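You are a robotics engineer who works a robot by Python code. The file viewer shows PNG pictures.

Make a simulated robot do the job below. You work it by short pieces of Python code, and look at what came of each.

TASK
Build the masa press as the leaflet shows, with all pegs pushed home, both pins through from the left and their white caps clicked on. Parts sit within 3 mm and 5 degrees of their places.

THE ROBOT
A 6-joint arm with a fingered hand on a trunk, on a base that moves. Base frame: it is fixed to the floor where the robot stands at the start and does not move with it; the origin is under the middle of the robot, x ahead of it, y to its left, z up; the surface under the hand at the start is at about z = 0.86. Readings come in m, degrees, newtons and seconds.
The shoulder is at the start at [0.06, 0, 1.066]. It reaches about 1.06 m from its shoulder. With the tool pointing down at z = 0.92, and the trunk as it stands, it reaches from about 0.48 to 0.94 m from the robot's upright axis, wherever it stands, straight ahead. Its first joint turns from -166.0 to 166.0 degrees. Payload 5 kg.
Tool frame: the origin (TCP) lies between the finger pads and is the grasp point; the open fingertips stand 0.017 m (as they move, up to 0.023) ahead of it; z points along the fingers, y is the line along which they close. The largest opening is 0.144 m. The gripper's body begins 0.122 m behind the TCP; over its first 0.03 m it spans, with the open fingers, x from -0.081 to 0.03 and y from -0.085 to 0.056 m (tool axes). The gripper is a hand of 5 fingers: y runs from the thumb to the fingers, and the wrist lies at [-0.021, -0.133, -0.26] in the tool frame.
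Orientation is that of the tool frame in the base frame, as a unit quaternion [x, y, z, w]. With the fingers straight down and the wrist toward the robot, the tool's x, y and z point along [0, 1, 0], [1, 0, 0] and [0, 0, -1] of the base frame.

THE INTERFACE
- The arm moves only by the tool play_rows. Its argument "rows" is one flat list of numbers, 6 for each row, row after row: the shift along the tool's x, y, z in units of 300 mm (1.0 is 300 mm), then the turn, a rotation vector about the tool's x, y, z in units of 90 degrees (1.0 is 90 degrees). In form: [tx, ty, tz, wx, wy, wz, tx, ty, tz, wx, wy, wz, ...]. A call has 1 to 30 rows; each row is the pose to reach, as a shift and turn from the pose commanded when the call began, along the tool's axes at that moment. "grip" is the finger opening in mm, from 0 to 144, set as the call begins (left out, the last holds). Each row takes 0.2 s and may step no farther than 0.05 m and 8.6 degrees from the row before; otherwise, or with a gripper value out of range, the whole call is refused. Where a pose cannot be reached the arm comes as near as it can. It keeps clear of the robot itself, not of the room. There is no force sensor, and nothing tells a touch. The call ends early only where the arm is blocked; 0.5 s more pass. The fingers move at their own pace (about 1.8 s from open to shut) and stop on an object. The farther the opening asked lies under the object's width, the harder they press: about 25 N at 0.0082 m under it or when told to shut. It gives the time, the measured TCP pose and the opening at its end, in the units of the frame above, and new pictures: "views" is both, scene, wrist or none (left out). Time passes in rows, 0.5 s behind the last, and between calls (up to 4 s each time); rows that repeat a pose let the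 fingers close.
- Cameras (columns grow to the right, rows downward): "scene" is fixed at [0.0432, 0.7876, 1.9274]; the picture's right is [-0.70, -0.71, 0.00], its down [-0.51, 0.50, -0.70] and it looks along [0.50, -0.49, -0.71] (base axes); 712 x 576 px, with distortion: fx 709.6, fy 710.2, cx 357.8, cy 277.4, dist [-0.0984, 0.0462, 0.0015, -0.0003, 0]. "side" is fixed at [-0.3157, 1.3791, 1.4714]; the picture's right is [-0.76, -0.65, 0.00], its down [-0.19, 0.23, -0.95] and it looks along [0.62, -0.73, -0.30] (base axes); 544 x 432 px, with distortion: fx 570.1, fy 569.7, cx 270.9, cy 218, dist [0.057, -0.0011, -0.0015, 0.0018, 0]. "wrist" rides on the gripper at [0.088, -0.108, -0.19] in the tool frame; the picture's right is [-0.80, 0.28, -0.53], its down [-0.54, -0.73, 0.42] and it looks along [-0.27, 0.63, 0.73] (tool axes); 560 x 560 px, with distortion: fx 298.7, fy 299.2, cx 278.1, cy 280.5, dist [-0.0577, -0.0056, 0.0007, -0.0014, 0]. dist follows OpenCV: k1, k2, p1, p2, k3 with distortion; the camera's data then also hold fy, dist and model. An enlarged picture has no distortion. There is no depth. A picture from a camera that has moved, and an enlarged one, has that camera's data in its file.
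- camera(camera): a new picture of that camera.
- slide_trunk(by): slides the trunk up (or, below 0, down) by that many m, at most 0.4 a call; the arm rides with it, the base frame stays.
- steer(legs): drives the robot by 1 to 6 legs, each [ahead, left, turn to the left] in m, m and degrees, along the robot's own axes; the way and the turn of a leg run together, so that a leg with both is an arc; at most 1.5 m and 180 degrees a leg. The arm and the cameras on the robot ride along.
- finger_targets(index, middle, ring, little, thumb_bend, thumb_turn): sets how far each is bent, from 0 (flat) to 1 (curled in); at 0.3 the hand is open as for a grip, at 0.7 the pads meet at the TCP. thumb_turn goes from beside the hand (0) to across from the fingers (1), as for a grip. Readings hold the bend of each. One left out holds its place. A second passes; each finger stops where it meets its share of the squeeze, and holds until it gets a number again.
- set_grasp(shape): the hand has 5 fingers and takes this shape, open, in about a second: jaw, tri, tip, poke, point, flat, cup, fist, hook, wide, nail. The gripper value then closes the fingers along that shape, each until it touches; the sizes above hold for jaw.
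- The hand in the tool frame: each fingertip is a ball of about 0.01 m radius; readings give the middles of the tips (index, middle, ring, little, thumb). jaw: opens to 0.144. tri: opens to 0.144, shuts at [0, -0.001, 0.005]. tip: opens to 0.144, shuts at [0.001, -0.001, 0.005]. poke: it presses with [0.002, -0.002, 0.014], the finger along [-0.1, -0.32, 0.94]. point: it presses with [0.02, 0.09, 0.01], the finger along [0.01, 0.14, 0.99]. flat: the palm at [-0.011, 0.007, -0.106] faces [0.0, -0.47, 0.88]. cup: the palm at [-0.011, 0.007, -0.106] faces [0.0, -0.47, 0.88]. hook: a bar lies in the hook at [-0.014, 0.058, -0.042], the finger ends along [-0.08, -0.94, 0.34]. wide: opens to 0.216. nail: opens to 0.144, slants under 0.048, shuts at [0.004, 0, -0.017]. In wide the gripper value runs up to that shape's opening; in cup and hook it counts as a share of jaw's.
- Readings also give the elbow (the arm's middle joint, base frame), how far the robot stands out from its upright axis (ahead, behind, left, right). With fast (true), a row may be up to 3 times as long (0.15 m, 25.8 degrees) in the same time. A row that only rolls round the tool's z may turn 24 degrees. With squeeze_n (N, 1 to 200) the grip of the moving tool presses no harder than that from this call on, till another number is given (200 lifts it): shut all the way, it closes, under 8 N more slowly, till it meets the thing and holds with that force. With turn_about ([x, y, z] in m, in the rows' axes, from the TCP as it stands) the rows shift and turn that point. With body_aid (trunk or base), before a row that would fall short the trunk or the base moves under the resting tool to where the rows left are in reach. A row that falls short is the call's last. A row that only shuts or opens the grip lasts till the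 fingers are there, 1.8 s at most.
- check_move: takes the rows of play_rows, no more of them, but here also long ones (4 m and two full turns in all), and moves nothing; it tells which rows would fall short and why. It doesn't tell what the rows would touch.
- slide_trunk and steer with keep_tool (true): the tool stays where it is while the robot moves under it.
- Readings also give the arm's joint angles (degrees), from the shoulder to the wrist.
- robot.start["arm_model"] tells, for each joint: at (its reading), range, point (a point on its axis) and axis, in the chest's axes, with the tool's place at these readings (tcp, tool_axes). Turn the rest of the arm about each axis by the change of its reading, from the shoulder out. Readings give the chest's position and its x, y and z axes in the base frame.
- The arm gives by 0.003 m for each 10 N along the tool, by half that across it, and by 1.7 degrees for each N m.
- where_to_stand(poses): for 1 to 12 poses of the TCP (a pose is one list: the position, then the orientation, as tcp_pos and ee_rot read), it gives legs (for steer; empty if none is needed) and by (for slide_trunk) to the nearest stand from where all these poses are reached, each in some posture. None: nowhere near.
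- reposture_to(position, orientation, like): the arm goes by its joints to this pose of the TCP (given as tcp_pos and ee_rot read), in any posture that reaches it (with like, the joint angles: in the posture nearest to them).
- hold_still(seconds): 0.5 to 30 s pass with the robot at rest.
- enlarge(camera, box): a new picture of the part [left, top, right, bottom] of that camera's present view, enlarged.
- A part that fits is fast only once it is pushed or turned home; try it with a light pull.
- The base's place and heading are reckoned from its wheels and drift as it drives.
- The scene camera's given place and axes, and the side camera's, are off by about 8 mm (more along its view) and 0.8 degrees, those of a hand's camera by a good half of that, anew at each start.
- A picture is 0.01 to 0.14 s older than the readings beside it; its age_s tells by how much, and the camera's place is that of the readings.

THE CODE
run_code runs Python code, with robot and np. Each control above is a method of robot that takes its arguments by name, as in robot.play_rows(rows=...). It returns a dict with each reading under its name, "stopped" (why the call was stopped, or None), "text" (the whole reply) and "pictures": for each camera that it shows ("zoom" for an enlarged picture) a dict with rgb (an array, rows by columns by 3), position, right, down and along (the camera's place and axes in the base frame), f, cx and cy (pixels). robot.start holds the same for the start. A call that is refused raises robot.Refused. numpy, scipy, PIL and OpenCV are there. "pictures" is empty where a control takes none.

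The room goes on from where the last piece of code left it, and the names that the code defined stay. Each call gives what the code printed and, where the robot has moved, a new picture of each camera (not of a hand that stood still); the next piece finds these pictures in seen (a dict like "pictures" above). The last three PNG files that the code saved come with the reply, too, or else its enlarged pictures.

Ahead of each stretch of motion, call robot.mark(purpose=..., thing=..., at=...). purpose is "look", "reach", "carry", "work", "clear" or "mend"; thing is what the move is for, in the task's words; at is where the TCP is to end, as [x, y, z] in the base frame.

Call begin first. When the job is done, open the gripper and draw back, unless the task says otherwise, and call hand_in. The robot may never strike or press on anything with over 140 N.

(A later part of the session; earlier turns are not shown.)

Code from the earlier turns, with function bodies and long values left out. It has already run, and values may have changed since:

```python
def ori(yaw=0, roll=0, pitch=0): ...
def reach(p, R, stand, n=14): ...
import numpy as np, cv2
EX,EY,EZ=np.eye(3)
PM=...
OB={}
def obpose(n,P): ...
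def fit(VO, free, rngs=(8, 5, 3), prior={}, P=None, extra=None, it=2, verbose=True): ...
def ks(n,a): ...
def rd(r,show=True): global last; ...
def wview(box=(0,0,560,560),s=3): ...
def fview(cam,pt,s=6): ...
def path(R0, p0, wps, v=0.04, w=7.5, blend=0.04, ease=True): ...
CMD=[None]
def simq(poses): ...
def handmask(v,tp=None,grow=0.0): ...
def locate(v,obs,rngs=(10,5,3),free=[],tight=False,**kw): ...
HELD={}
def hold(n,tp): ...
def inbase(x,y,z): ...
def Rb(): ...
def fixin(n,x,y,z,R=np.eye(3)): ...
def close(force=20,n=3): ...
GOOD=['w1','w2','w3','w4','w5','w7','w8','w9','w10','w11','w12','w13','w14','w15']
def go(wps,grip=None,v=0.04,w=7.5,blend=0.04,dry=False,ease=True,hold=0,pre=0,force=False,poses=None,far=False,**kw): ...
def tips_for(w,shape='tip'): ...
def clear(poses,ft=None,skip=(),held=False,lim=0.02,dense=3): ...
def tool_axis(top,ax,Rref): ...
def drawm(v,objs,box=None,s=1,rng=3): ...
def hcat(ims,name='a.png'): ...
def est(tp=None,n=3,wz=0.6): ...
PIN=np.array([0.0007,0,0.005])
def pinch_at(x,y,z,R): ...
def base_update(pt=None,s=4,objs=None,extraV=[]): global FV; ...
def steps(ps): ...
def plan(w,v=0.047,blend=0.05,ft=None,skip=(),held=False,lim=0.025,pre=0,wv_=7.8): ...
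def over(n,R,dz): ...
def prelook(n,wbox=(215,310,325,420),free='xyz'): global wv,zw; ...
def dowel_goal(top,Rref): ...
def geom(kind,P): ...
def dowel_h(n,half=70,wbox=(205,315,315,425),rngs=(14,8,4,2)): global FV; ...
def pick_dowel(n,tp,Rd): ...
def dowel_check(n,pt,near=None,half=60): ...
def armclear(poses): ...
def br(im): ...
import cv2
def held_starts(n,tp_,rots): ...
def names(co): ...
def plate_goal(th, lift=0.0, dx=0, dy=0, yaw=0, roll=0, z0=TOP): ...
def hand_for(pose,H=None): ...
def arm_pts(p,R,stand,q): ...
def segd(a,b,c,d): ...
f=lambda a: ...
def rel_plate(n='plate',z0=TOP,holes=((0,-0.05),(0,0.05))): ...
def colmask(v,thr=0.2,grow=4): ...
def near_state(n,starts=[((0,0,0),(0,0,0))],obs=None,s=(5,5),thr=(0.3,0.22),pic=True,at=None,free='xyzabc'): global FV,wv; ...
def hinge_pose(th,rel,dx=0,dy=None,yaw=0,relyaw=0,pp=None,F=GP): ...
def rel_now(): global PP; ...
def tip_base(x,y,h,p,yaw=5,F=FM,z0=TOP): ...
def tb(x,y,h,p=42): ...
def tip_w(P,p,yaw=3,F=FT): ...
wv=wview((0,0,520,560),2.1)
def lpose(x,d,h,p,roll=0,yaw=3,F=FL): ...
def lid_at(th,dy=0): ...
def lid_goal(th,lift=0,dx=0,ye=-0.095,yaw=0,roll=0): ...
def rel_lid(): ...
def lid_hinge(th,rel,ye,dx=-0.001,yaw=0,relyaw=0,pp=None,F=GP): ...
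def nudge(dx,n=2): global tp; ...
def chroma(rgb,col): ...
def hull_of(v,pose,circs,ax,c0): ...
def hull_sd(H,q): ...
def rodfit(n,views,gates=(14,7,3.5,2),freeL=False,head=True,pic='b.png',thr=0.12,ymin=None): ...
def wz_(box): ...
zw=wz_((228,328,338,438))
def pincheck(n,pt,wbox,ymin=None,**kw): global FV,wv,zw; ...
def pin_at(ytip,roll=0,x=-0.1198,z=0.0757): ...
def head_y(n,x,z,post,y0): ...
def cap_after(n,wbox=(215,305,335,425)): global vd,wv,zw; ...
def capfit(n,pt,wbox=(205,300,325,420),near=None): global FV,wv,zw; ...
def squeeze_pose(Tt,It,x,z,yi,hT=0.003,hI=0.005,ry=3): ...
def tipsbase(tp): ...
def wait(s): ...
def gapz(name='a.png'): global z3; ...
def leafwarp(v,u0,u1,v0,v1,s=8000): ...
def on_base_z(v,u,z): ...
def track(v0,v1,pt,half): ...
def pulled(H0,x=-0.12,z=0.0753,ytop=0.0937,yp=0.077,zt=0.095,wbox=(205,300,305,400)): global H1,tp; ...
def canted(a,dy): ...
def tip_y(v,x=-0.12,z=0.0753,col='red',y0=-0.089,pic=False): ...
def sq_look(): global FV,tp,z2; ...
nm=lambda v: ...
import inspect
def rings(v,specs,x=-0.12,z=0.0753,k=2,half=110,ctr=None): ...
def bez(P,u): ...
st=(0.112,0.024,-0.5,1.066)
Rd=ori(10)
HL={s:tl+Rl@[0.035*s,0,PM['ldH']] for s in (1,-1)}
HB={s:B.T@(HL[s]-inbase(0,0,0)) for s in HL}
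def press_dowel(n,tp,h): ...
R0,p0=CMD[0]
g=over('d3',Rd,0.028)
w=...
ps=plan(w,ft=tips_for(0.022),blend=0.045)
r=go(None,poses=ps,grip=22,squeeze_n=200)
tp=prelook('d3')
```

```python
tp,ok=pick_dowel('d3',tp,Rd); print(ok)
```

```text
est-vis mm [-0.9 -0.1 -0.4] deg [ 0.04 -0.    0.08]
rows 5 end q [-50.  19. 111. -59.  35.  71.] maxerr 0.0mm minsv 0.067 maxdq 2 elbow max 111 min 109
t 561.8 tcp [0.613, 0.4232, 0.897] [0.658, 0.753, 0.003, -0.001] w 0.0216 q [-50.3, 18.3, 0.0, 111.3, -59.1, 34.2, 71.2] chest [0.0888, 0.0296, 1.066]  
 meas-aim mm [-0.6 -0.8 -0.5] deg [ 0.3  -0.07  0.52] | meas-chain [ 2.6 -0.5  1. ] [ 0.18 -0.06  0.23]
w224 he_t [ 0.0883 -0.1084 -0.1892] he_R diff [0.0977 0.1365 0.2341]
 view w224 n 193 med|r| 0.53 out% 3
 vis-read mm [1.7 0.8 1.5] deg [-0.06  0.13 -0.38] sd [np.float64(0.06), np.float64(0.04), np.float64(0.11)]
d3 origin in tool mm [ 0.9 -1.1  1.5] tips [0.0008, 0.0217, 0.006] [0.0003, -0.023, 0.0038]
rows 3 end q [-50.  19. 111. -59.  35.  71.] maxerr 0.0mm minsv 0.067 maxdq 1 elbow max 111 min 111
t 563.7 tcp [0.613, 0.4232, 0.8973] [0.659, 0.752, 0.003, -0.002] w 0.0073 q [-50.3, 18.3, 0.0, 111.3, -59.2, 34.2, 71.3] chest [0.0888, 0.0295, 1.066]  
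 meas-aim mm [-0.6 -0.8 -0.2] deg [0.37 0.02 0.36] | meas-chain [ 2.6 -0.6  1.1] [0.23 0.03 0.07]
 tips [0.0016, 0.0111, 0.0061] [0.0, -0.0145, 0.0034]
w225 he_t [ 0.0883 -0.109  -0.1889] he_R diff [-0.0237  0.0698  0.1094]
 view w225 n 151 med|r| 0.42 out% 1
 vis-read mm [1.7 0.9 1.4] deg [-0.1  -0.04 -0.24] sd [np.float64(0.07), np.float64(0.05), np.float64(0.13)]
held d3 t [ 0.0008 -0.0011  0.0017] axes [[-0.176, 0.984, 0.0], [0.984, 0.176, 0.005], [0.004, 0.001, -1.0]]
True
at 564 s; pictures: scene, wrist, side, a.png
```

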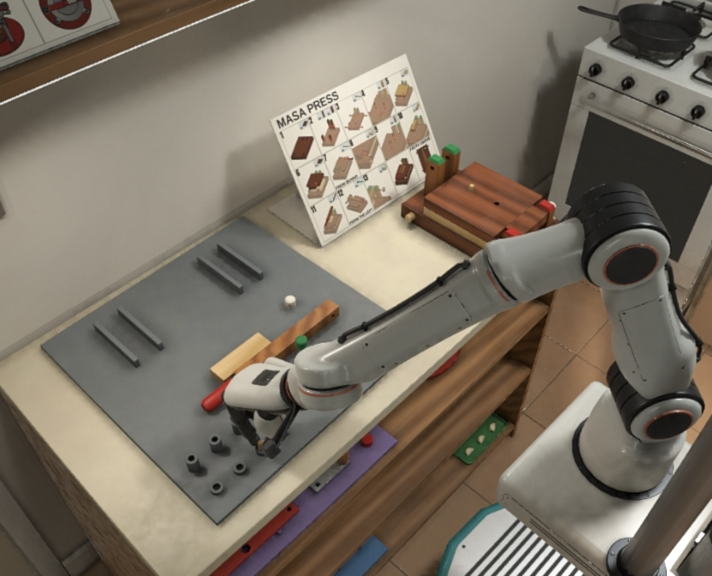

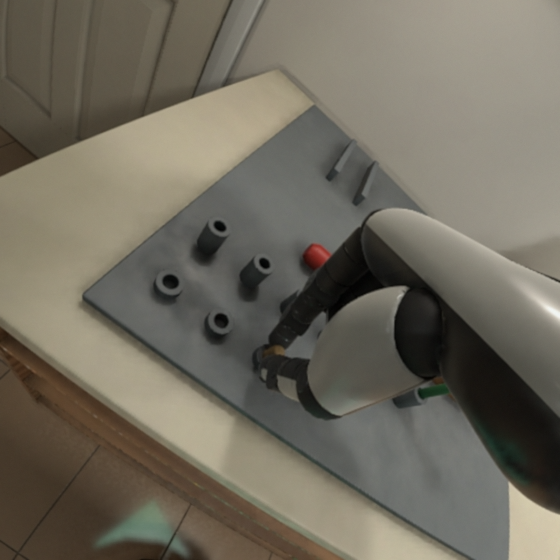

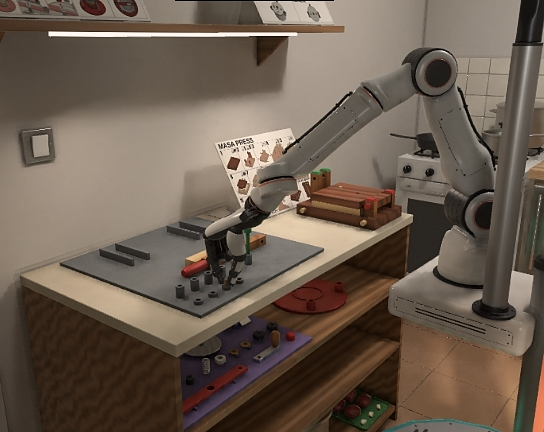

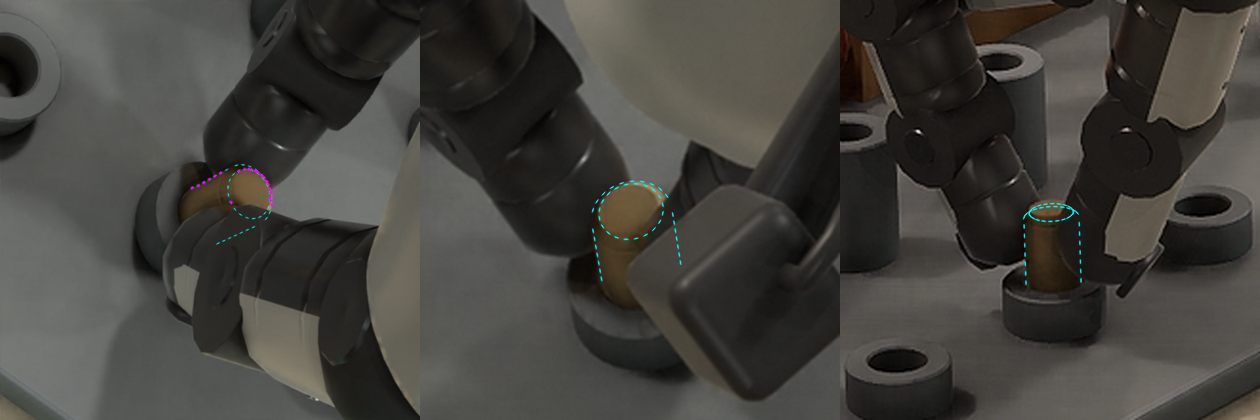

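```python
CMD[0]=est(tp); R0,p0=CMD[0]
gl=dowel_goal(HL[-1]+[0.002,0.003,0.026+0.008],ori(-8))
w=[(p0+[0,0,0.035],R0),(p0+[-0.01,-0.01,0.13],ori(8,0,-6)),(np.array([0.62,0.05,1.06]),ori(0,0,-16)),(gl[0]+[-0.01,0.03,0.07],ori(-7,0,-3)),(gl[0]+[0,0,0.03],gl[1]),gl]
ps=[(p0+[0,0,0.005],R0),(p0+[0,0,0.014],R0)]
sv_=CMD[0]; CMD[0]=(R0,ps[-1][0]); ps+=path(*CMD[0],w,0.047,7.5,0.04); CMD[0]=sv_
print(steps(ps)[0].max(),simq(ps)[0]); print(clear(ps,held=True,lim=0.025,skip=('ds3','mat','table')),armclear(ps))
robot.mark(purpose='carry',thing='dowel',at=[float(x) for x in dowel_goal(HL[-1]+[0,0,0.019],ori(-8))[0]])
r=go(None,poses=ps)
base_update()
tp,tip=dowel_check('d3',HL[-1]+[0,0,0.015]); print('tip-hole',((tip-HB[-1])*1000).round(1))
```

```text
est-vis mm [-0.6 -0.1 -0.5] deg [-0.09  0.02 -0.02]
46.0 rows 23 end q [ 39.  14. 104.  24.  40. -65.] maxerr 0.0mm minsv 0.068 maxdq 11 elbow max 116 min 101
[(3.2, 'lid', 'PART', 22), (18.4, 'ps3', 'indextip', 0)] {}
rows 23 end q [ 39.  14. 104.  24.  40. -65.] maxerr 0.0mm minsv 0.068 maxdq 11 elbow max 116 min 101
t 569.5 tcp [0.6552, -0.3149, 0.98] [0.769, 0.64, 0.004, 0.0] w 0.0071 q [39.0, 13.3, 0.0, 105.0, 25.0, 39.6, -66.6] chest [0.089, 0.0268, 1.0654]  
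 meas-aim mm [-2.2 -0.1 -4.1] deg [ 0.02 -0.18  0.35] | meas-chain [ 1.5  0.1 -2.1] [ 0.05 -0.18  0.16]
 view scene272 n 372 med|r| 0.47 out% 2
 view side272 n 373 med|r| 0.36 out% 3
 base moved mm [-0. -0.] deg -0.01 now [ 0.7279 -0.29    0.8547] 2.14
w226 he_t [ 0.0879 -0.1092 -0.1913] he_R diff [ 0.2401  0.2291 -0.0117]
 view w226 n 305 med|r| 0.58 out% 3
 vis-read mm [-0.4 -0.9  1.7] deg [ 0.15 -0.01 -0.08] sd [np.float64(0.03), np.float64(0.04), np.float64(0.08)]
  d3 top mm [-34.1   1.8 119.9] tip [-34.    1.9  93.9] axis [-0.0034 -0.0028  1.    ]
 view w226 n 29 med|r| 0.43 out% 10
 view scene272 n 29 med|r| 0.62 out% 0
 view side272 n 26 med|r| 0.78 out% 0
  d3 top mm [-34.5   3.1 121.6] tip [-34.2   2.1  95.6] axis [-0.0107  0.0395  0.9992]
tip-hole [-0.6  2.3  7.2]
at 570 s; pictures: scene, wrist, side, a.png
```

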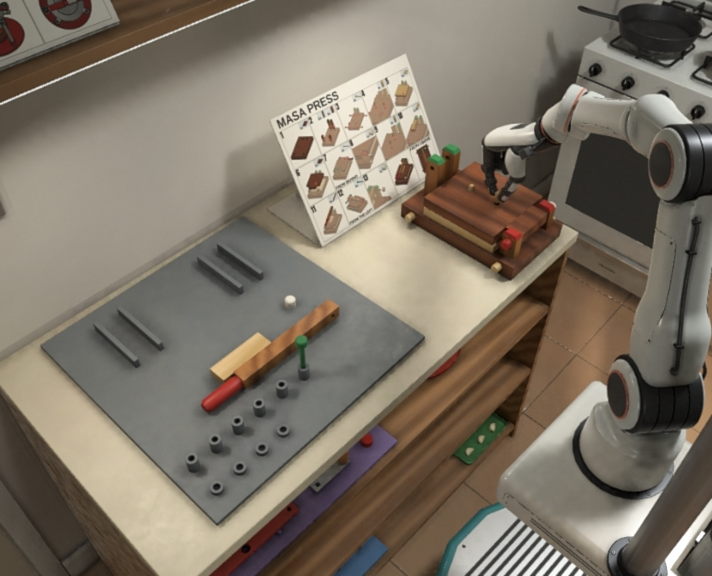

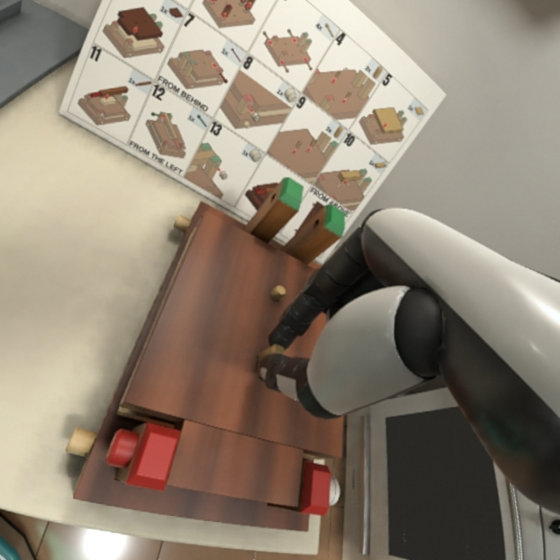

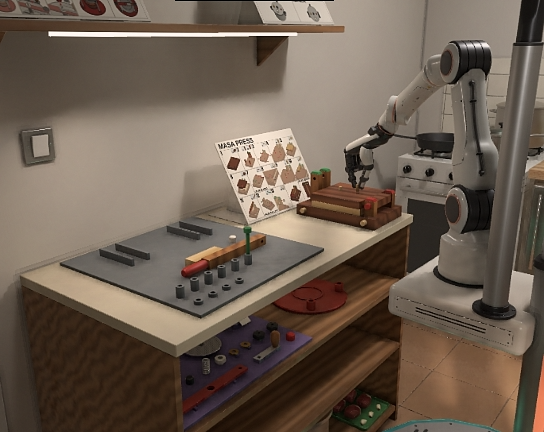

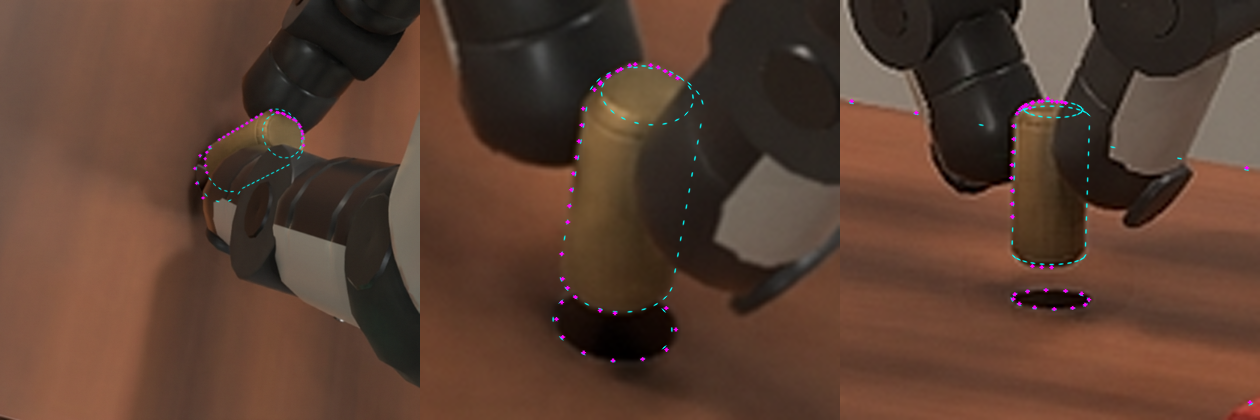

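```python
B=Rb(); Rl,tl=obpose('lid',PM); HL={s:tl+Rl@[0.035*s,0,PM['ldH']] for s in (1,-1)}; HB={s:B.T@(HL[s]-inbase(0,0,0)) for s in HL}
hold('d3',tp); CMD[0]=est(tp); R0,p0=CMD[0]
ax=(obpose('d3',PM)[0][:,2]*0.3+EZ*0.7); ax/=np.linalg.norm(ax)
gl=tool_axis(HL[-1]+[0,0,0.003]+ax*0.026,ax,R0)
ps=path(R0,p0,[gl],0.003,3,0.0,ease=False)
r=go(None,poses=ps)
tp,tip=dowel_check('d3',HL[-1]+[0,0,0.012]); print('tip-hole',((tip-HB[-1])*1000).round(1))
```

```text
held d3 t [ 0.002  -0.0017  0.0001] axes [[-0.175, 0.984, -0.021], [0.984, 0.176, 0.042], [0.045, -0.013, -0.999]]
 est-vis mm [-0.2  0.2  0.1] deg [-0.05  0.04 -0.02]
rows 2 end q [ 40.  15. 103.  25.  42. -67.] maxerr 0.0mm minsv 0.081 maxdq 1 elbow max 104 min 103
t 570.3 tcp [0.6556, -0.3163, 0.9745] [0.769, 0.639, 0.008, -0.014] w 0.0071 q [39.5, 14.8, 0.0, 103.5, 24.6, 41.5, -66.8] chest [0.0891, 0.0268, 1.0654]  
 meas-aim mm [-0.   2.5 -2.9] deg [-0.22  0.27  0.02] | meas-chain [ 0.8  1.8 -3.2] [-0.08  0.11  0.08]
w227 he_t [ 0.0871 -0.1094 -0.1906] he_R diff [-0.1579  0.0887 -0.1308]
 view w227 n 293 med|r| 0.65 out% 7
 vis-read mm [-0.1 -2.6  2.6] deg [ 0.08 -0.1  -0.02] sd [np.float64(0.03), np.float64(0.04), np.float64(0.08)]
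  d3 top mm [-33.8  -0.  117.1] tip [-33.8  -0.4  91.1] axis [-0.0002  0.0143  0.9999]
 view w227 n 30 med|r| 0.29 out% 10
 view scene273 n 30 med|r| 0.73 out% 0
 view side273 n 27 med|r| 0.75 out% 7
  d3 top mm [-33.9   0.1 117.3] tip [-33.8  -0.3  91.3] axis [-0.0035  0.0173  0.9998]
tip-hole [-0.2 -0.1  3. ]
at 570 s; pictures: scene, wrist, side, a.png
```

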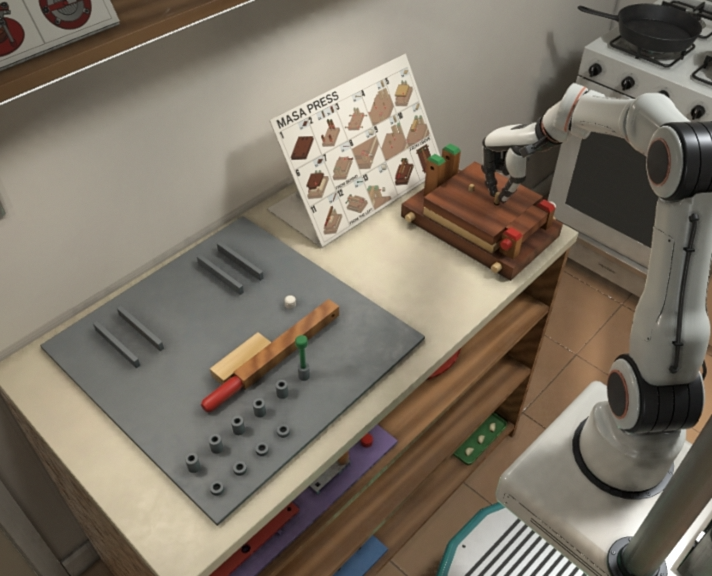

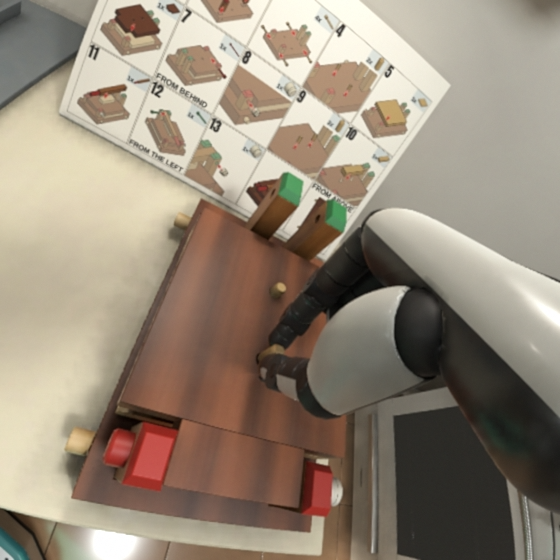

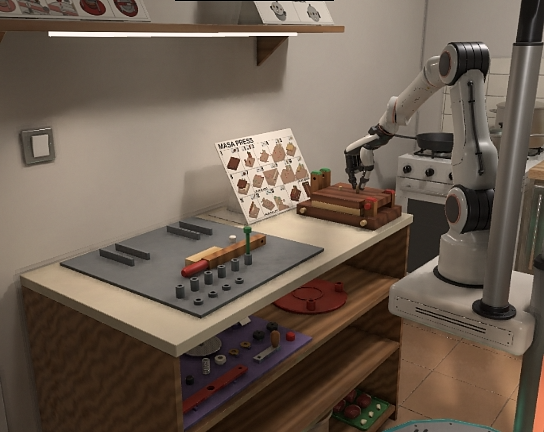

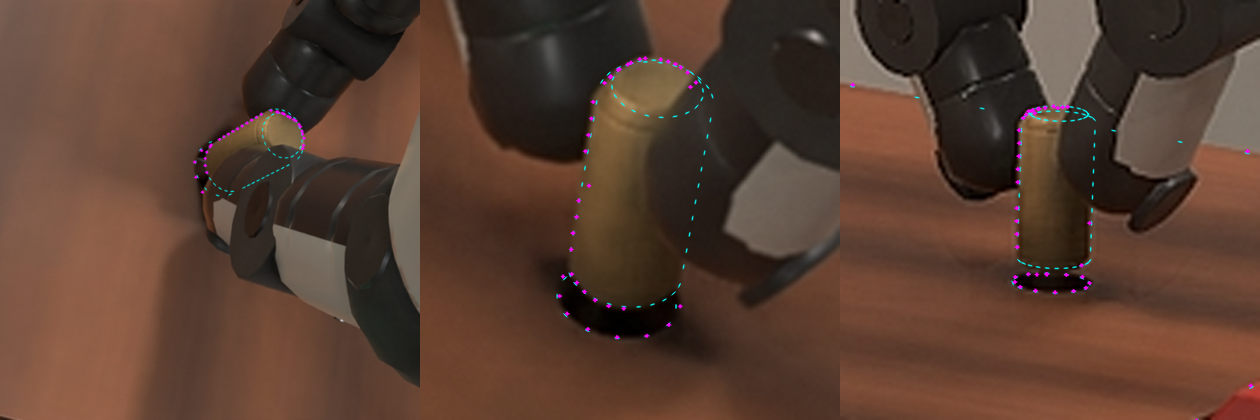

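```python
hold('d3',tp); R0,p0=CMD[0]
ps=[(p0+B@[0.0003,0.0002,-z],R0) for z in (0.002,0.0045,0.0075,0.0102)]
robot.mark(purpose='work',thing='dowel',at=[float(x) for x in ps[-1][0]]); r=go(None,poses=ps)
tp,tip=dowel_check('d3',HL[-1]+[0,0,0.008]); print('tip-hole',((tip-HB[-1])*1000).round(1))
```

```text
held d3 t [ 0.0021 -0.0019 -0.0002] axes [[-0.175, 0.984, -0.025], [0.983, 0.176, 0.044], [0.047, -0.017, -0.999]]
rows 4 end q [ 40.  16. 104.  26.  40. -68.] maxerr 0.0mm minsv 0.080 maxdq 1 elbow max 104 min 103
t 571.5 tcp [0.6568, -0.3179, 0.9666] [0.769, 0.639, 0.008, -0.014] w 0.0071 q [39.6, 15.6, 0.0, 103.8, 25.8, 40.4, -67.7] chest [0.0891, 0.0268, 1.0654]  
 meas-aim mm [ 1.   0.7 -0.6] deg [-0.22  0.27  0.02] | meas-chain [ 1.7  0.  -0.9] [-0.08  0.1   0.08]
w228 he_t [ 0.0855 -0.11   -0.1902] he_R diff [ 0.1225  0.0604 -0.0417]
 view w228 n 289 med|r| 0.7 out% 5
 vis-read mm [-0.7 -2.   1.3] deg [ 0.13 -0.11 -0.06] sd [np.float64(0.02), np.float64(0.04), np.float64(0.07)]
  d3 top mm [-33.3  -0.8 108.1] tip [-33.2  -1.3  82.1] axis [-0.0036  0.0163  0.9999]
 view w228 n 24 med|r| 0.72 out% 17
 view scene274 n 24 med|r| 0.75 out% 4
 view side274 n 18 med|r| 0.54 out% 0
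  d3 top mm [-33.3  -0.9 108. ] tip [-33.   -1.3  82. ] axis [-0.0115  0.0183  0.9998]
tip-hole [ 0.6 -1.1 -6.3]
at 572 s; pictures: scene, wrist, side, a.png
```

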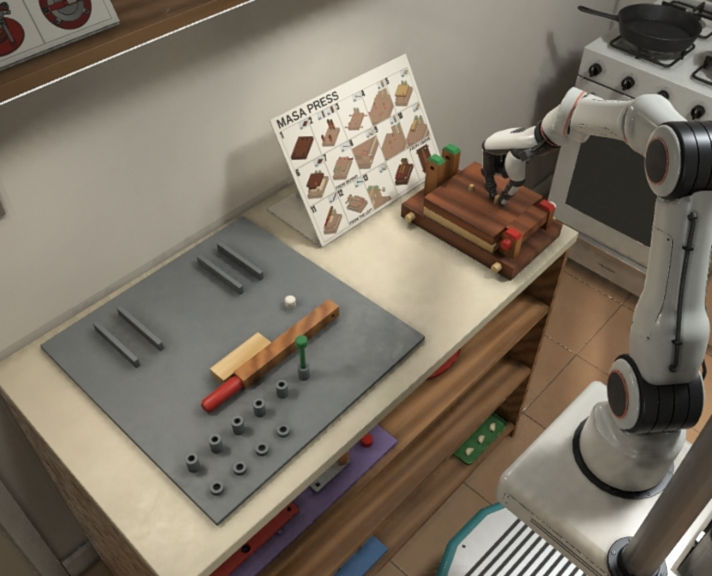

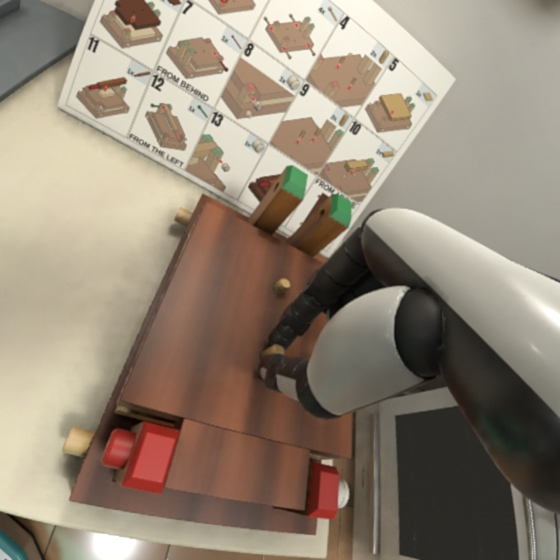

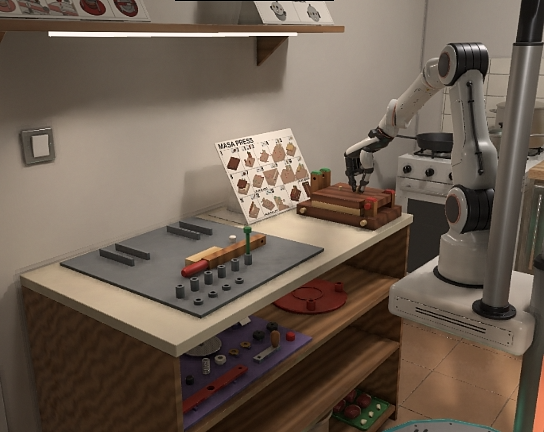

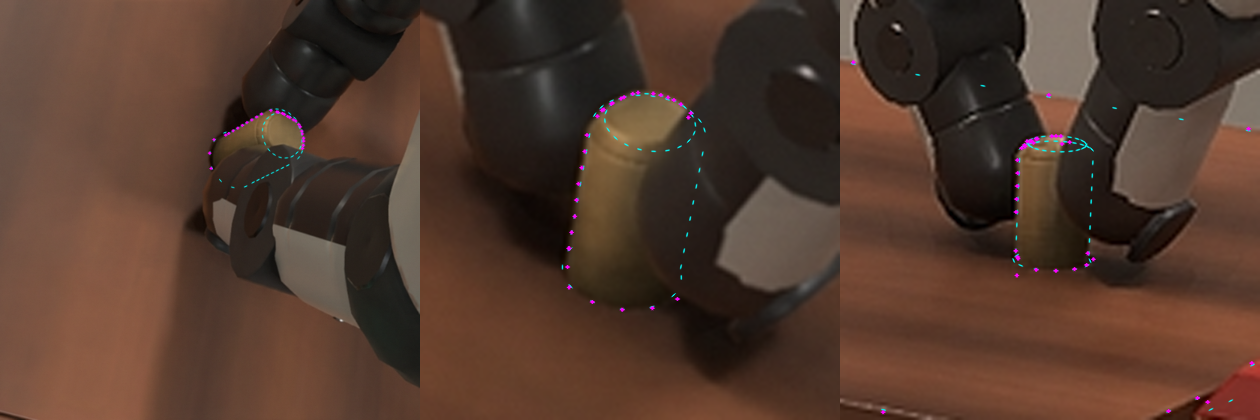

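```python
HELD.clear(); R0,p0=CMD[0]
ps=[(p0,R0)]*2+[(p0+[0,0,0.006],R0),(p0+[0,0,0.014],R0),(p0+[0,0,0.019],R0)]
robot.mark(purpose='clear',thing='dowel',at=[float(x) for x in ps[-1][0]])
r=go(None,poses=ps,grip=17,squeeze_n=200)
fixin('d3',HB[-1][0],HB[-1][1],0.103)
tp=dowel_h('d3')
```

```text
rows 5 end q [ 40.  14. 103.  24.  43. -66.] maxerr 0.0mm minsv 0.080 maxdq 1 elbow max 104 min 103
t 573.5 tcp [0.6547, -0.3166, 0.9856] [0.769, 0.639, 0.008, -0.013] w 0.0169 q [39.6, 14.3, 0.0, 102.8, 23.4, 42.5, -66.1] chest [0.0891, 0.0268, 1.0654]  
 meas-aim mm [-1.2  1.9 -0.5] deg [-0.31  0.19  0.02] | meas-chain [-0.4  1.2 -0.9] [-0.16  0.02  0.08]
w229 he_t [ 0.0853 -0.1084 -0.1898] he_R diff [-0.0258  0.0576 -0.0586]
 view w229 n 301 med|r| 0.7 out% 5
 vis-read mm [ 0.8 -3.   0.8] deg [ 0.08 -0.07 -0.05] sd [np.float64(0.03), np.float64(0.04), np.float64(0.08)]
 pinch in base mm [-32.4  -2.2 121.4]
d3 top 101.6
at 574 s; pictures: scene, wrist, side, a.png
```

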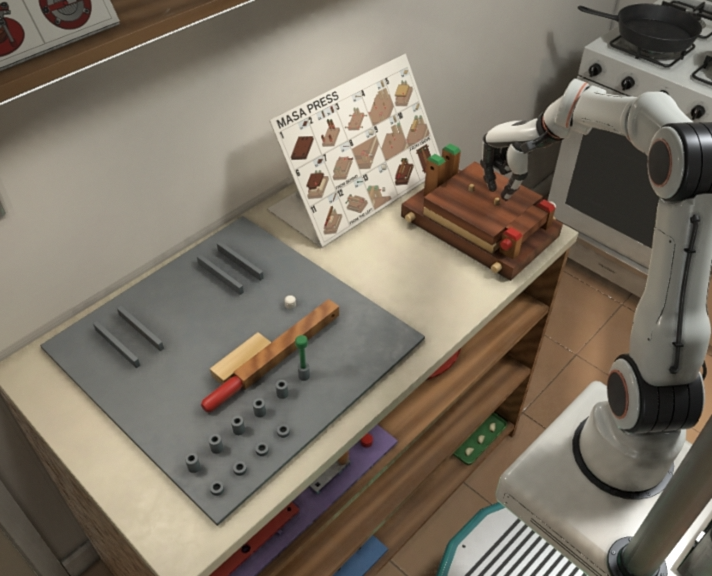

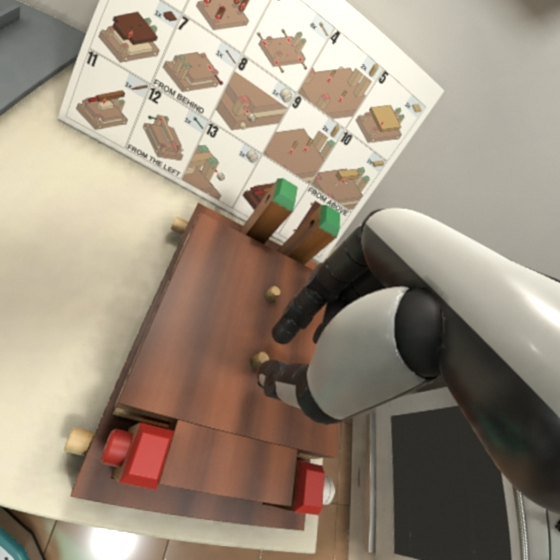

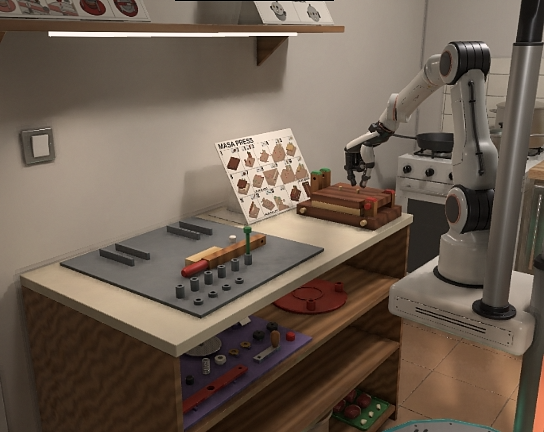

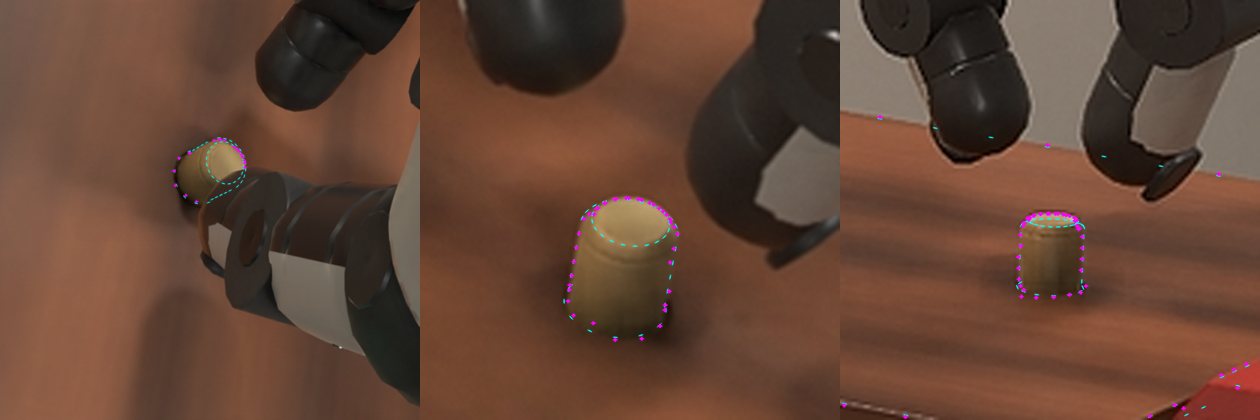

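```python
r=press_dowel('d3',tp,HB[-1])
FVb=[fview(c,obpose('block',PM)[1]+[-0.01,-0.02,0.015],4) for c in ('scene','side')]
for v in FVb: v.update(rd=last); v['mask']=np.zeros(v['rgb'].shape[:2],np.uint8)
fit([(v,['block','lever','gpin']) for v in FVb],ks('block','xyc')+ks('lever','xyc'),rngs=(5,3,2))
for n in ('block','lever'): R,t=obpose(n,PM); print(n,t.round(4),np.degrees(np.arctan2(R[1,0],R[0,0])).round(2))
hcat([br(drawm(v,['block','lever','gpin'])) for v in FVb],'a.png')
print({k:round(float(v),4) for k,v in PM.items() if k[:2] in ('bk','bl','lv','le','hd','ha') }); s=inspect.getsource(geom); i=s.find("'block'"); print(s[i-10:i+900])
```

```text
est-vis mm [0.2 0.4 0. ] deg [ 0.06  0.03 -0.  ]
rows 6 end q [ 40.  15. 104.  26.  41. -67.] maxerr 0.0mm minsv 0.081 maxdq 1 elbow max 104 min 103
t 575.6 tcp [0.6549, -0.3175, 0.9747] [0.768, 0.64, 0.008, -0.012] w 0.0 q [39.5, 14.7, 0.0, 104.0, 25.3, 40.7, -67.3] chest [0.0889, 0.0268, 1.0654]  
 meas-aim mm [0.7 0.2 3.6] deg [-0.22 -0.03  0.21] | meas-chain [ 1.2 -1.2  3.5] [-0.24 -0.06  0.24]
 view scene276 n 178 med|r| 0.28 out% 1
 view side276 n 173 med|r| 0.48 out% 2
block [0.7895 0.3529 0.8649] 93.05
lever [0.7632 0.1581 0.8649] -87.34
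{'block.x': 0.7895, 'block.y': 0.3529, 'block.z': 0.8649, 'block.a': 0.0, 'block.b': 0.0, 'block.c': -0.0057, 'lever.x': 0.7632, 'lever.y': 0.1581, 'lever.z': 0.8649, 'lever.a': 0.0, 'lever.b': 0.0, 'lever.c': 0.0003, 'leaf.x': 0.9258, 'leaf.y': 0.0209, 'leaf.z': 0.8609, 'leaf.a': -0.0019, 'leaf.b': 0.0025, 'leaf.c': -0.0016}
m5(kind,P)
at 576 s; pictures: scene, wrist, side, a.png
```

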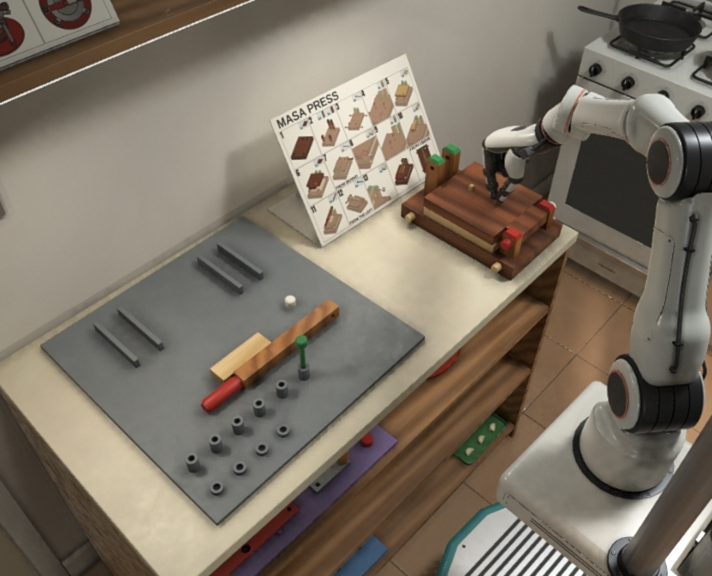

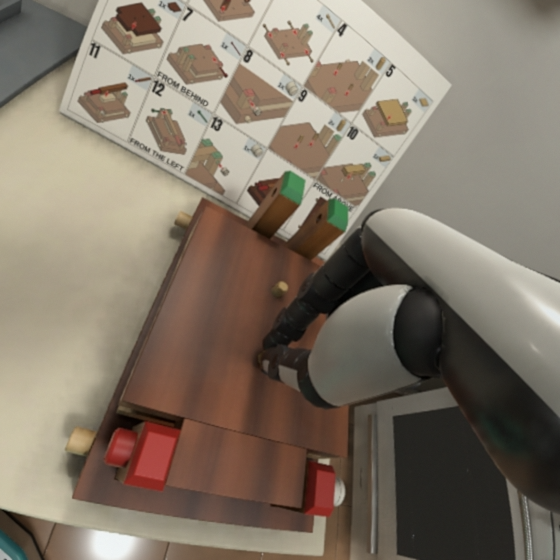

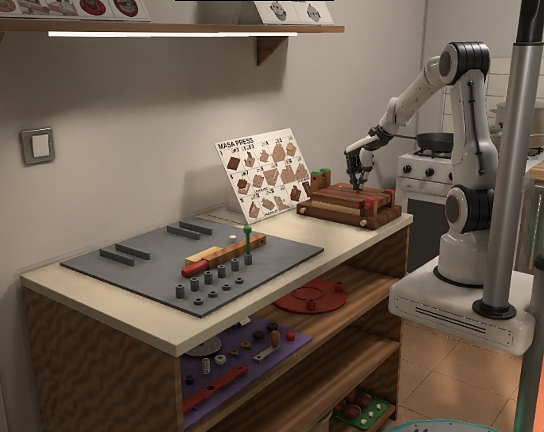

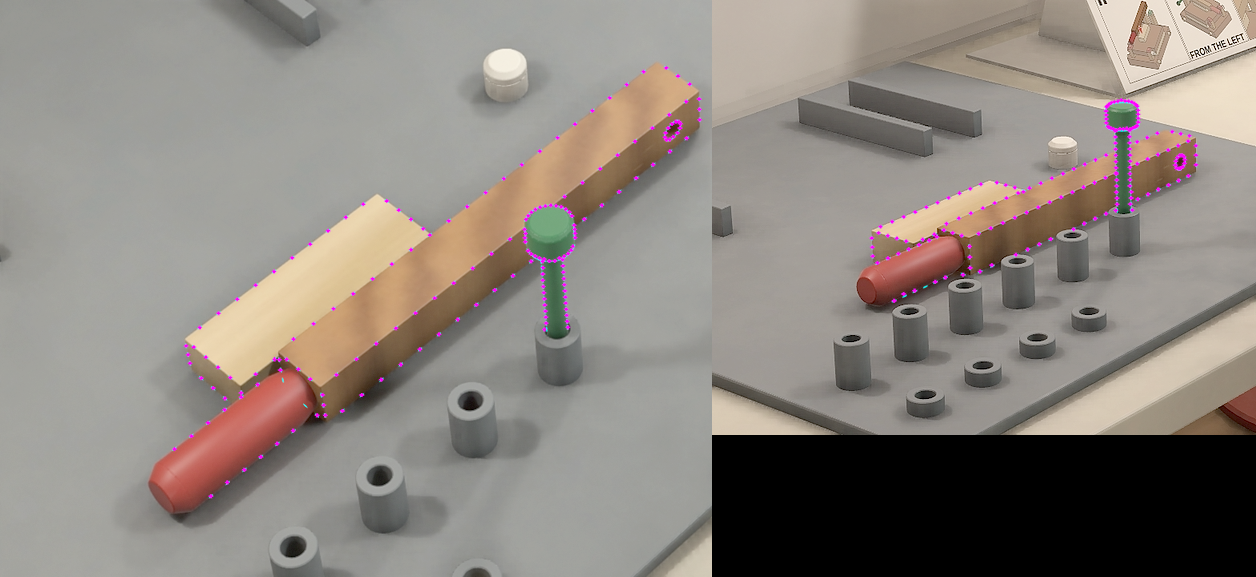

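```python
print([ (k,round(float(v),4)) for k,v in PM.items() if '.' not in k][:90])
Rk,tk=obpose('block',PM)
for y_ in (93.05,-86.95):
    R_=ori(y_); g=(tk+[0,0,0.013]-R_@PIN,R_)
    print(y_,reach(g[0],R_,st),clear([g],ft=tips_for(0.138),lim=0.03))
R_=ori(2.1); g=pinch_at(0.0014,0,0.0883+0.013,R_)
print(reach(g[0],R_,st),clear([g],ft=tips_for(0.118),lim=0.03),clear([g],ft=tips_for(0.130),lim=0.03))
```

```text
[('tz', 0.8547), ('mh', 0.0102), ('bL', 0.31), ('bW', 0.1999), ('bH', 0.0404), ('pkx', 0.037), ('pky', 0.0248), ('rx', -0.1201), ('ry', 0.0652), ('gx', 0.1202), ('gy', 0.0282), ('dy', 0.0501), ('dr', 0.0063), ('sz', 0.0258), ('sr', 0.0056), ('plL', 0.1901), ('plW', 0.19), ('plH', 0.0214), ('ldL', 0.19), ('ldW', 0.1898), ('ldH', 0.0254), ('tbL', 0.0411), ('tbW', 0.1039), ('lh1', 0.0351), ('lh2', -0.035), ('lpx', -0.1203), ('lpz', 0.0128), ('kL', 0.1198), ('kW', 0.0397), ('kH', 0.0239), ('vL', 0.2502), ('vW', 0.0296), ('vH', 0.0279), ('vpx', 0.0195), ('vhL', 0.08), ('vhr', 0.0135), ('poX', 0.0355), ('poY', 0.0237), ('gH', 0.1328), ('rH', 0.0807), ('capH', 0.008), ('capI', 0.0055), ('h0', 0.0156), ('gh1', 0.1168), ('rh1', 0.0657), ('por', 0.0056), ('mL', 0.5397), ('mW', 0.5305), ('tL', 0.61), ('tW', 1.1405), ('tT', 0.03), ('pgL', 0.0901), ('pgHr', 0.0089), ('pgHh', 0.0161), ('pgr', 0.005), ('rpL', 0.182), ('gpL', 0.108), ('pnHr', 0.0108), ('pnHh', 0.014), ('pnr', 0.0048), ('dwL', 0.026), ('dwr', 0.006), ('cpr', 0.0109), ('cpH', 0.0196), ('ch', 0.0002), ('sockH', 0.0299), ('sockr', 0.0106), ('dsockH', 0.0097), ('dsockr', 0.0112), ('dch', 0.0012), ('cch', 0.0026), ('pgc', 0.001), ('pnc', 0.001), ('fW', 0.4207), ('fH', 0.3009), ('rpoX', 0.0357), ('rpoY', 0.0235), ('rcIx', 0.006), ('rcIy', 0.0031), ('rcH', 0.0078), ('rpkx', 0.0374), ('rpky', 0.0256), ('tipc', 0.002)]
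93.05 (array([ -17.,   47.,   67.,   21.,   74., -115.]), np.float64(0.0), np.float64(0.084), np.float64(0.083)) [(0.8, 'mat', 'indextip', 0), (4.6, 'block', 'indextip', 0), (6.9, 'lever', 'thumbtip', 0), (11.0, 'table', 'indextip', 0)]
-86.95 (array([-39.,  65.,  35., -75., 127.,  80.]), np.float64(0.0), np.float64(0.033), np.float64(0.033)) [(0.8, 'mat', 'indextip', 0), (4.6, 'block', 'indextip', 0), (10.1, 'lever', 'indextip', 0), (11.0, 'table', 'indextip', 0), (23.9, 'gpin', 'little', 0)]
(array([ 38.,  21.,  97.,  27.,  45., -78.]), np.float64(0.0), np.float64(0.087), np.float64(0.083)) [(0.7, 'lid', 'indextip', 0), (18.0, 'd4', 'indextip', 0), (18.1, 'd3', 'thumbtip', 0), (24.5, 'g1', 'index', 0), (24.9, 'g2', 'indextip', 0), (26.6, 'plate', 'indextip', 0)] [(0.7, 'lid', 'indextip', 0), (19.7, 'g2', 'indextip', 0), (20.4, 'g1', 'indextip', 0), (23.0, 'd4', 'indextip', 0), (23.2, 'd3', 'thumbtip', 0), (26.6, 'plate', 'indextip', 0)]
at 576 s; pictures: none, as the robot has not moved
```

```python
R0,p0=CMD[0]; Rg=ori(93.05); gk=(tk+Rk@[0,-0.001,0.015]-Rg@PIN,Rg)
w=[(p0+[0,0,0.04],R0),(p0+[0,0.04,0.10],ori(-2,0,-3)),(np.array([0.72,0.05,1.07]),ori(42,0,-12)),(gk[0]+[0,-0.03,0.13],ori(88,0,-2)),(gk[0]+[0,0,0.07],Rg),(gk[0]+[0,0,0.035],Rg)]
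ps=plan(w,ft=tips_for(0.138),blend=0.045); print(armclear(ps))
```

```text
n 19 maxstep 46.0 7.5 | rows 19 end q [ -17.   45.   65.   18.   78. -113.] maxerr 0.0mm minsv 0.081 maxdq 7 elbow max 103 min 63
  [(13.6, 'd4', 'indextip', 0), (20.8, 'lever', 'thumbtip', 18), (20.9, 'block', 'indextip', 18), (23.1, 'lid', 'indextip', 0)]
{}
at 576 s; pictures: none, as the robot has not moved
```

```python
robot.mark(purpose='reach',thing='light block',at=[float(x) for x in gk[0]])
r=go(None,poses=ps,grip=138,squeeze_n=200)
PM['d3.z']=0.1015
wv=wview((0,0,520,560),2.1); tp=locate(wv,[k for k in OB if k!='table']); GOOD.append(wv['id'])
def tips_obj(n,tp):
    R,t=obpose(n,PM); print(' tips in',n,[(R.T@(tp[1]+tp[0]@np.array(last['fingertips'][i])-t)*1000).round(1).tolist() for i in (0,4)])
tips_obj('block',tp)
hcat([br(cv2.resize(drawm(wv,['block','lever','gpin','cap2']),None,fx=0.7,fy=0.7))],'a.png')
```

```text
rows 19 end q [ -17.   45.   65.   18.   78. -113.] maxerr 0.0mm minsv 0.081 maxdq 7 elbow max 103 min 63
t 580.5 tcp [0.7846, 0.3234, 0.9247] [-0.001, 1.0, -0.001, 0.0] w 0.1356 q [-17.5, 44.8, 0.0, 65.2, 17.9, 77.7, -113.5] chest [0.0904, 0.0278, 1.0662]  
 meas-aim mm [ 1.9  1.2 -1.1] deg [-0.16  0.05 -0.12] | meas-chain [ 2.2 -0.1 -1.2] [-0.13  0.03 -0.08]
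w230 he_t [ 0.0889 -0.1095 -0.1874] he_R diff [-0.0065  0.215  -0.0096]
 view w230 n 371 med|r| 0.46 out% 2
 vis-read mm [0.9 0.2 1.3] deg [ 0.01 -0.04 -0.09] sd [np.float64(0.02), np.float64(0.05), np.float64(0.07)]
 tips in block [[79.6, -4.4, 50.3], [-78.0, -4.0, 50.6]]
at 581 s; pictures: scene, wrist, side, a.png
```

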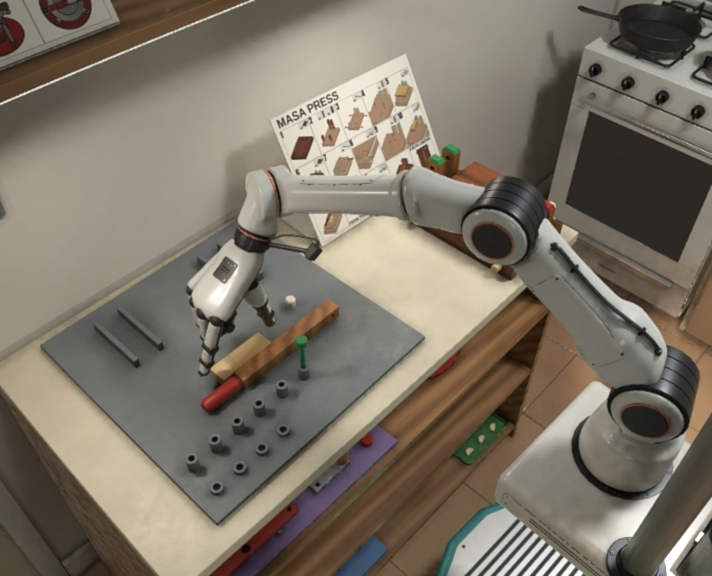

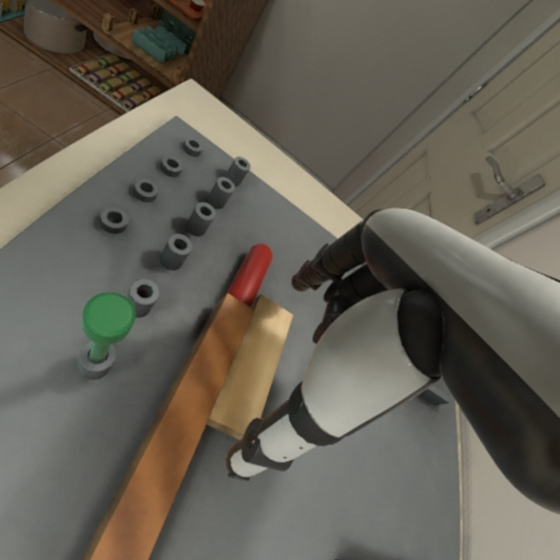

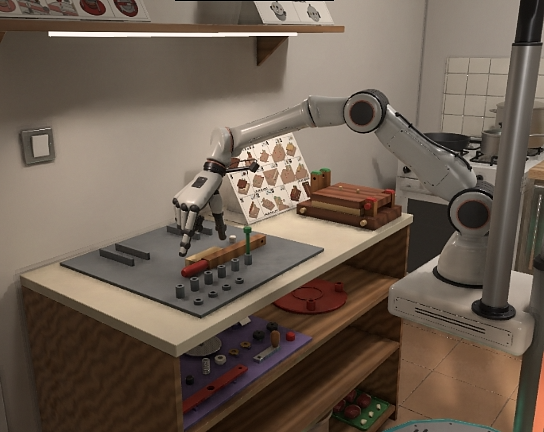

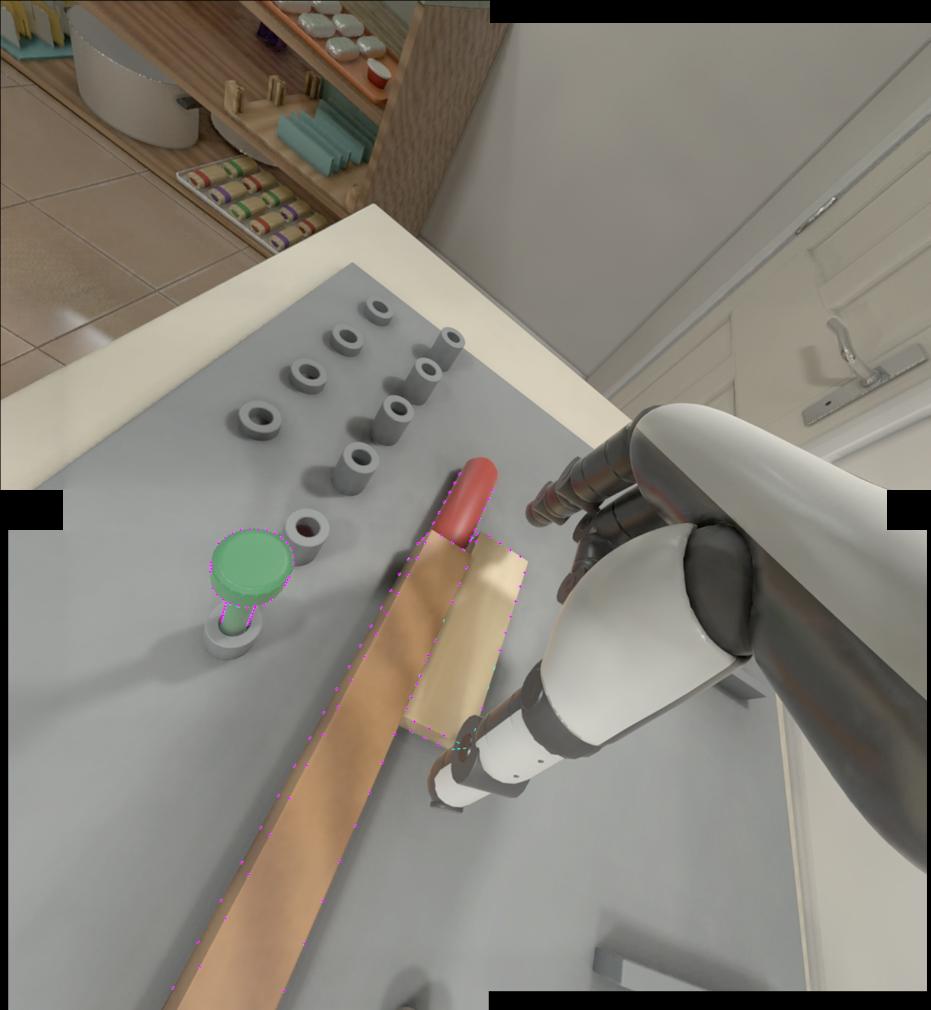

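```python
CMD[0]=est(tp); R0,p0=CMD[0]
mid_=(np.array(last['fingertips'][0])+np.array(last['fingertips'][4]))/2
gk=(tk+Rk@[0,0.0,0.015]-Rg@mid_,Rg)
ps=path(R0,p0,[(gk[0]+[0,0,0.022],Rg),gk],0.012,5,0.005); print(clear(ps,lim=0.01))
robot.mark(purpose='reach',thing='light block',at=[float(x) for x in gk[0]])
r=go(None,poses=ps)
wv=wview((0,0,520,560),2.1); tp=locate(wv,[k for k in OB if k!='table']); GOOD.append(wv['id']); tips_obj('block',tp)
Rt,tt=obpose('block',PM); a_=[Rt.T@(tp[1]+tp[0]@np.array(last['fingertips'][i])-tt) for i in (0,4)]
if max(abs(a[1]) for a in a_)<0.0025 and all(0.012<a[2]<0.018 for a in a_):
    r=close(15,3)
    wv=wview((0,0,520,560),2.1); tp=locate(wv,[k for k in OB if k not in('table','block')]); GOOD.append(wv['id'])
    FVb=[fview(c,tk+[0,0,0.015],6) for c in ('scene','side')]
    for v in FVb: v.update(rd=last); handmask(v,tp,grow=0.001)
    fit([(v,['block']) for v in FVb+[wv]],ks('block','xyc'),rngs=(5,3,2)); print((obpose('block',PM)[1]-tk).round(4)); tips_obj('block',tp); hold('block',tp)
    hcat([br(drawm(v,['block','lever'])) for v in FVb],'a.png')
```

```text
est-vis mm [-0.7 -0.  -0. ] deg [0.03 0.   0.04]
[(2.7, 'mat', 'thumbtip', 4), (5.1, 'block', 'thumbtip', 4), (6.5, 'lever', 'thumbtip', 4)]
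rows 5 end q [ -17.   46.   68.   21.   74. -115.] maxerr 0.0mm minsv 0.083 maxdq 1 elbow max 68 min 65
t 582.0 tcp [0.7807, 0.3229, 0.891] [-0.001, 1.0, -0.001, 0.0] w 0.1356 q [-17.4, 46.1, 0.0, 67.9, 20.4, 74.0, -115.0] chest [0.0904, 0.0278, 1.0663]  
 meas-aim mm [-0.7  0.1  0.5] deg [-0.16  0.05 -0.12] | meas-chain [1.7 0.2 0.6] [-0.24  0.04 -0.25]
w231 he_t [ 0.0874 -0.1096 -0.1897] he_R diff [ 0.0039  0.1711 -0.0335]
 view w231 n 353 med|r| 0.5 out% 4
 vis-read mm [ 1.8 -0.5  1.4] deg [ 0.01  0.02 -0.12] sd [np.float64(0.02), np.float64(0.06), np.float64(0.06)]
 tips in block [[78.4, -1.3, 16.7], [-79.2, -0.8, 17.1]]
rows 3 end q [ -17.   46.   68.   21.   74. -115.] maxerr 0.0mm minsv 0.085 maxdq 0 elbow max 68 min 68
t 583.9 tcp [0.7805, 0.3224, 0.891] [-0.001, 1.0, -0.001, 0.0] w 0.1217 q [-17.4, 46.0, 0.0, 68.0, 20.5, 73.9, -115.1] chest [0.0904, 0.0278, 1.0663]  
 meas-aim mm [-0.8 -0.4  0.5] deg [-0.16  0.05 -0.12] | meas-chain [ 1.3 -0.2  0.6] [-0.23  0.04 -0.24]
 tips [-0.0003, 0.067, 0.0062] [0.0005, -0.0688, 0.0054]
w232 he_t [ 0.0876 -0.1096 -0.1896] he_R diff [-0.0062  0.1373 -0.0337]
 view w232 n 340 med|r| 0.54 out% 3
 vis-read mm [ 1.6 -0.5  1.3] deg [ 0.02 -0.02 -0.11] sd [np.float64(0.02), np.float64(0.07), np.float64(0.06)]
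 view scene279 n 11 med|r| 0.47 out% 0
 view side279 n 11 med|r| 0.45 out% 0
 view w232 n 10 med|r| 0.15 out% 10
[ 0.0003 -0.0008  0.    ]
 tips in block [[67.4, -1.3, 15.1], [-68.4, -0.2, 16.3]]
held block t [ 0.0008 -0.0004  0.0215] axes [[0.002, 1.0, -0.002], [1.0, -0.002, 0.001], [0.001, -0.002, -1.0]]
at 584 s; pictures: scene, wrist, side, a.png
```

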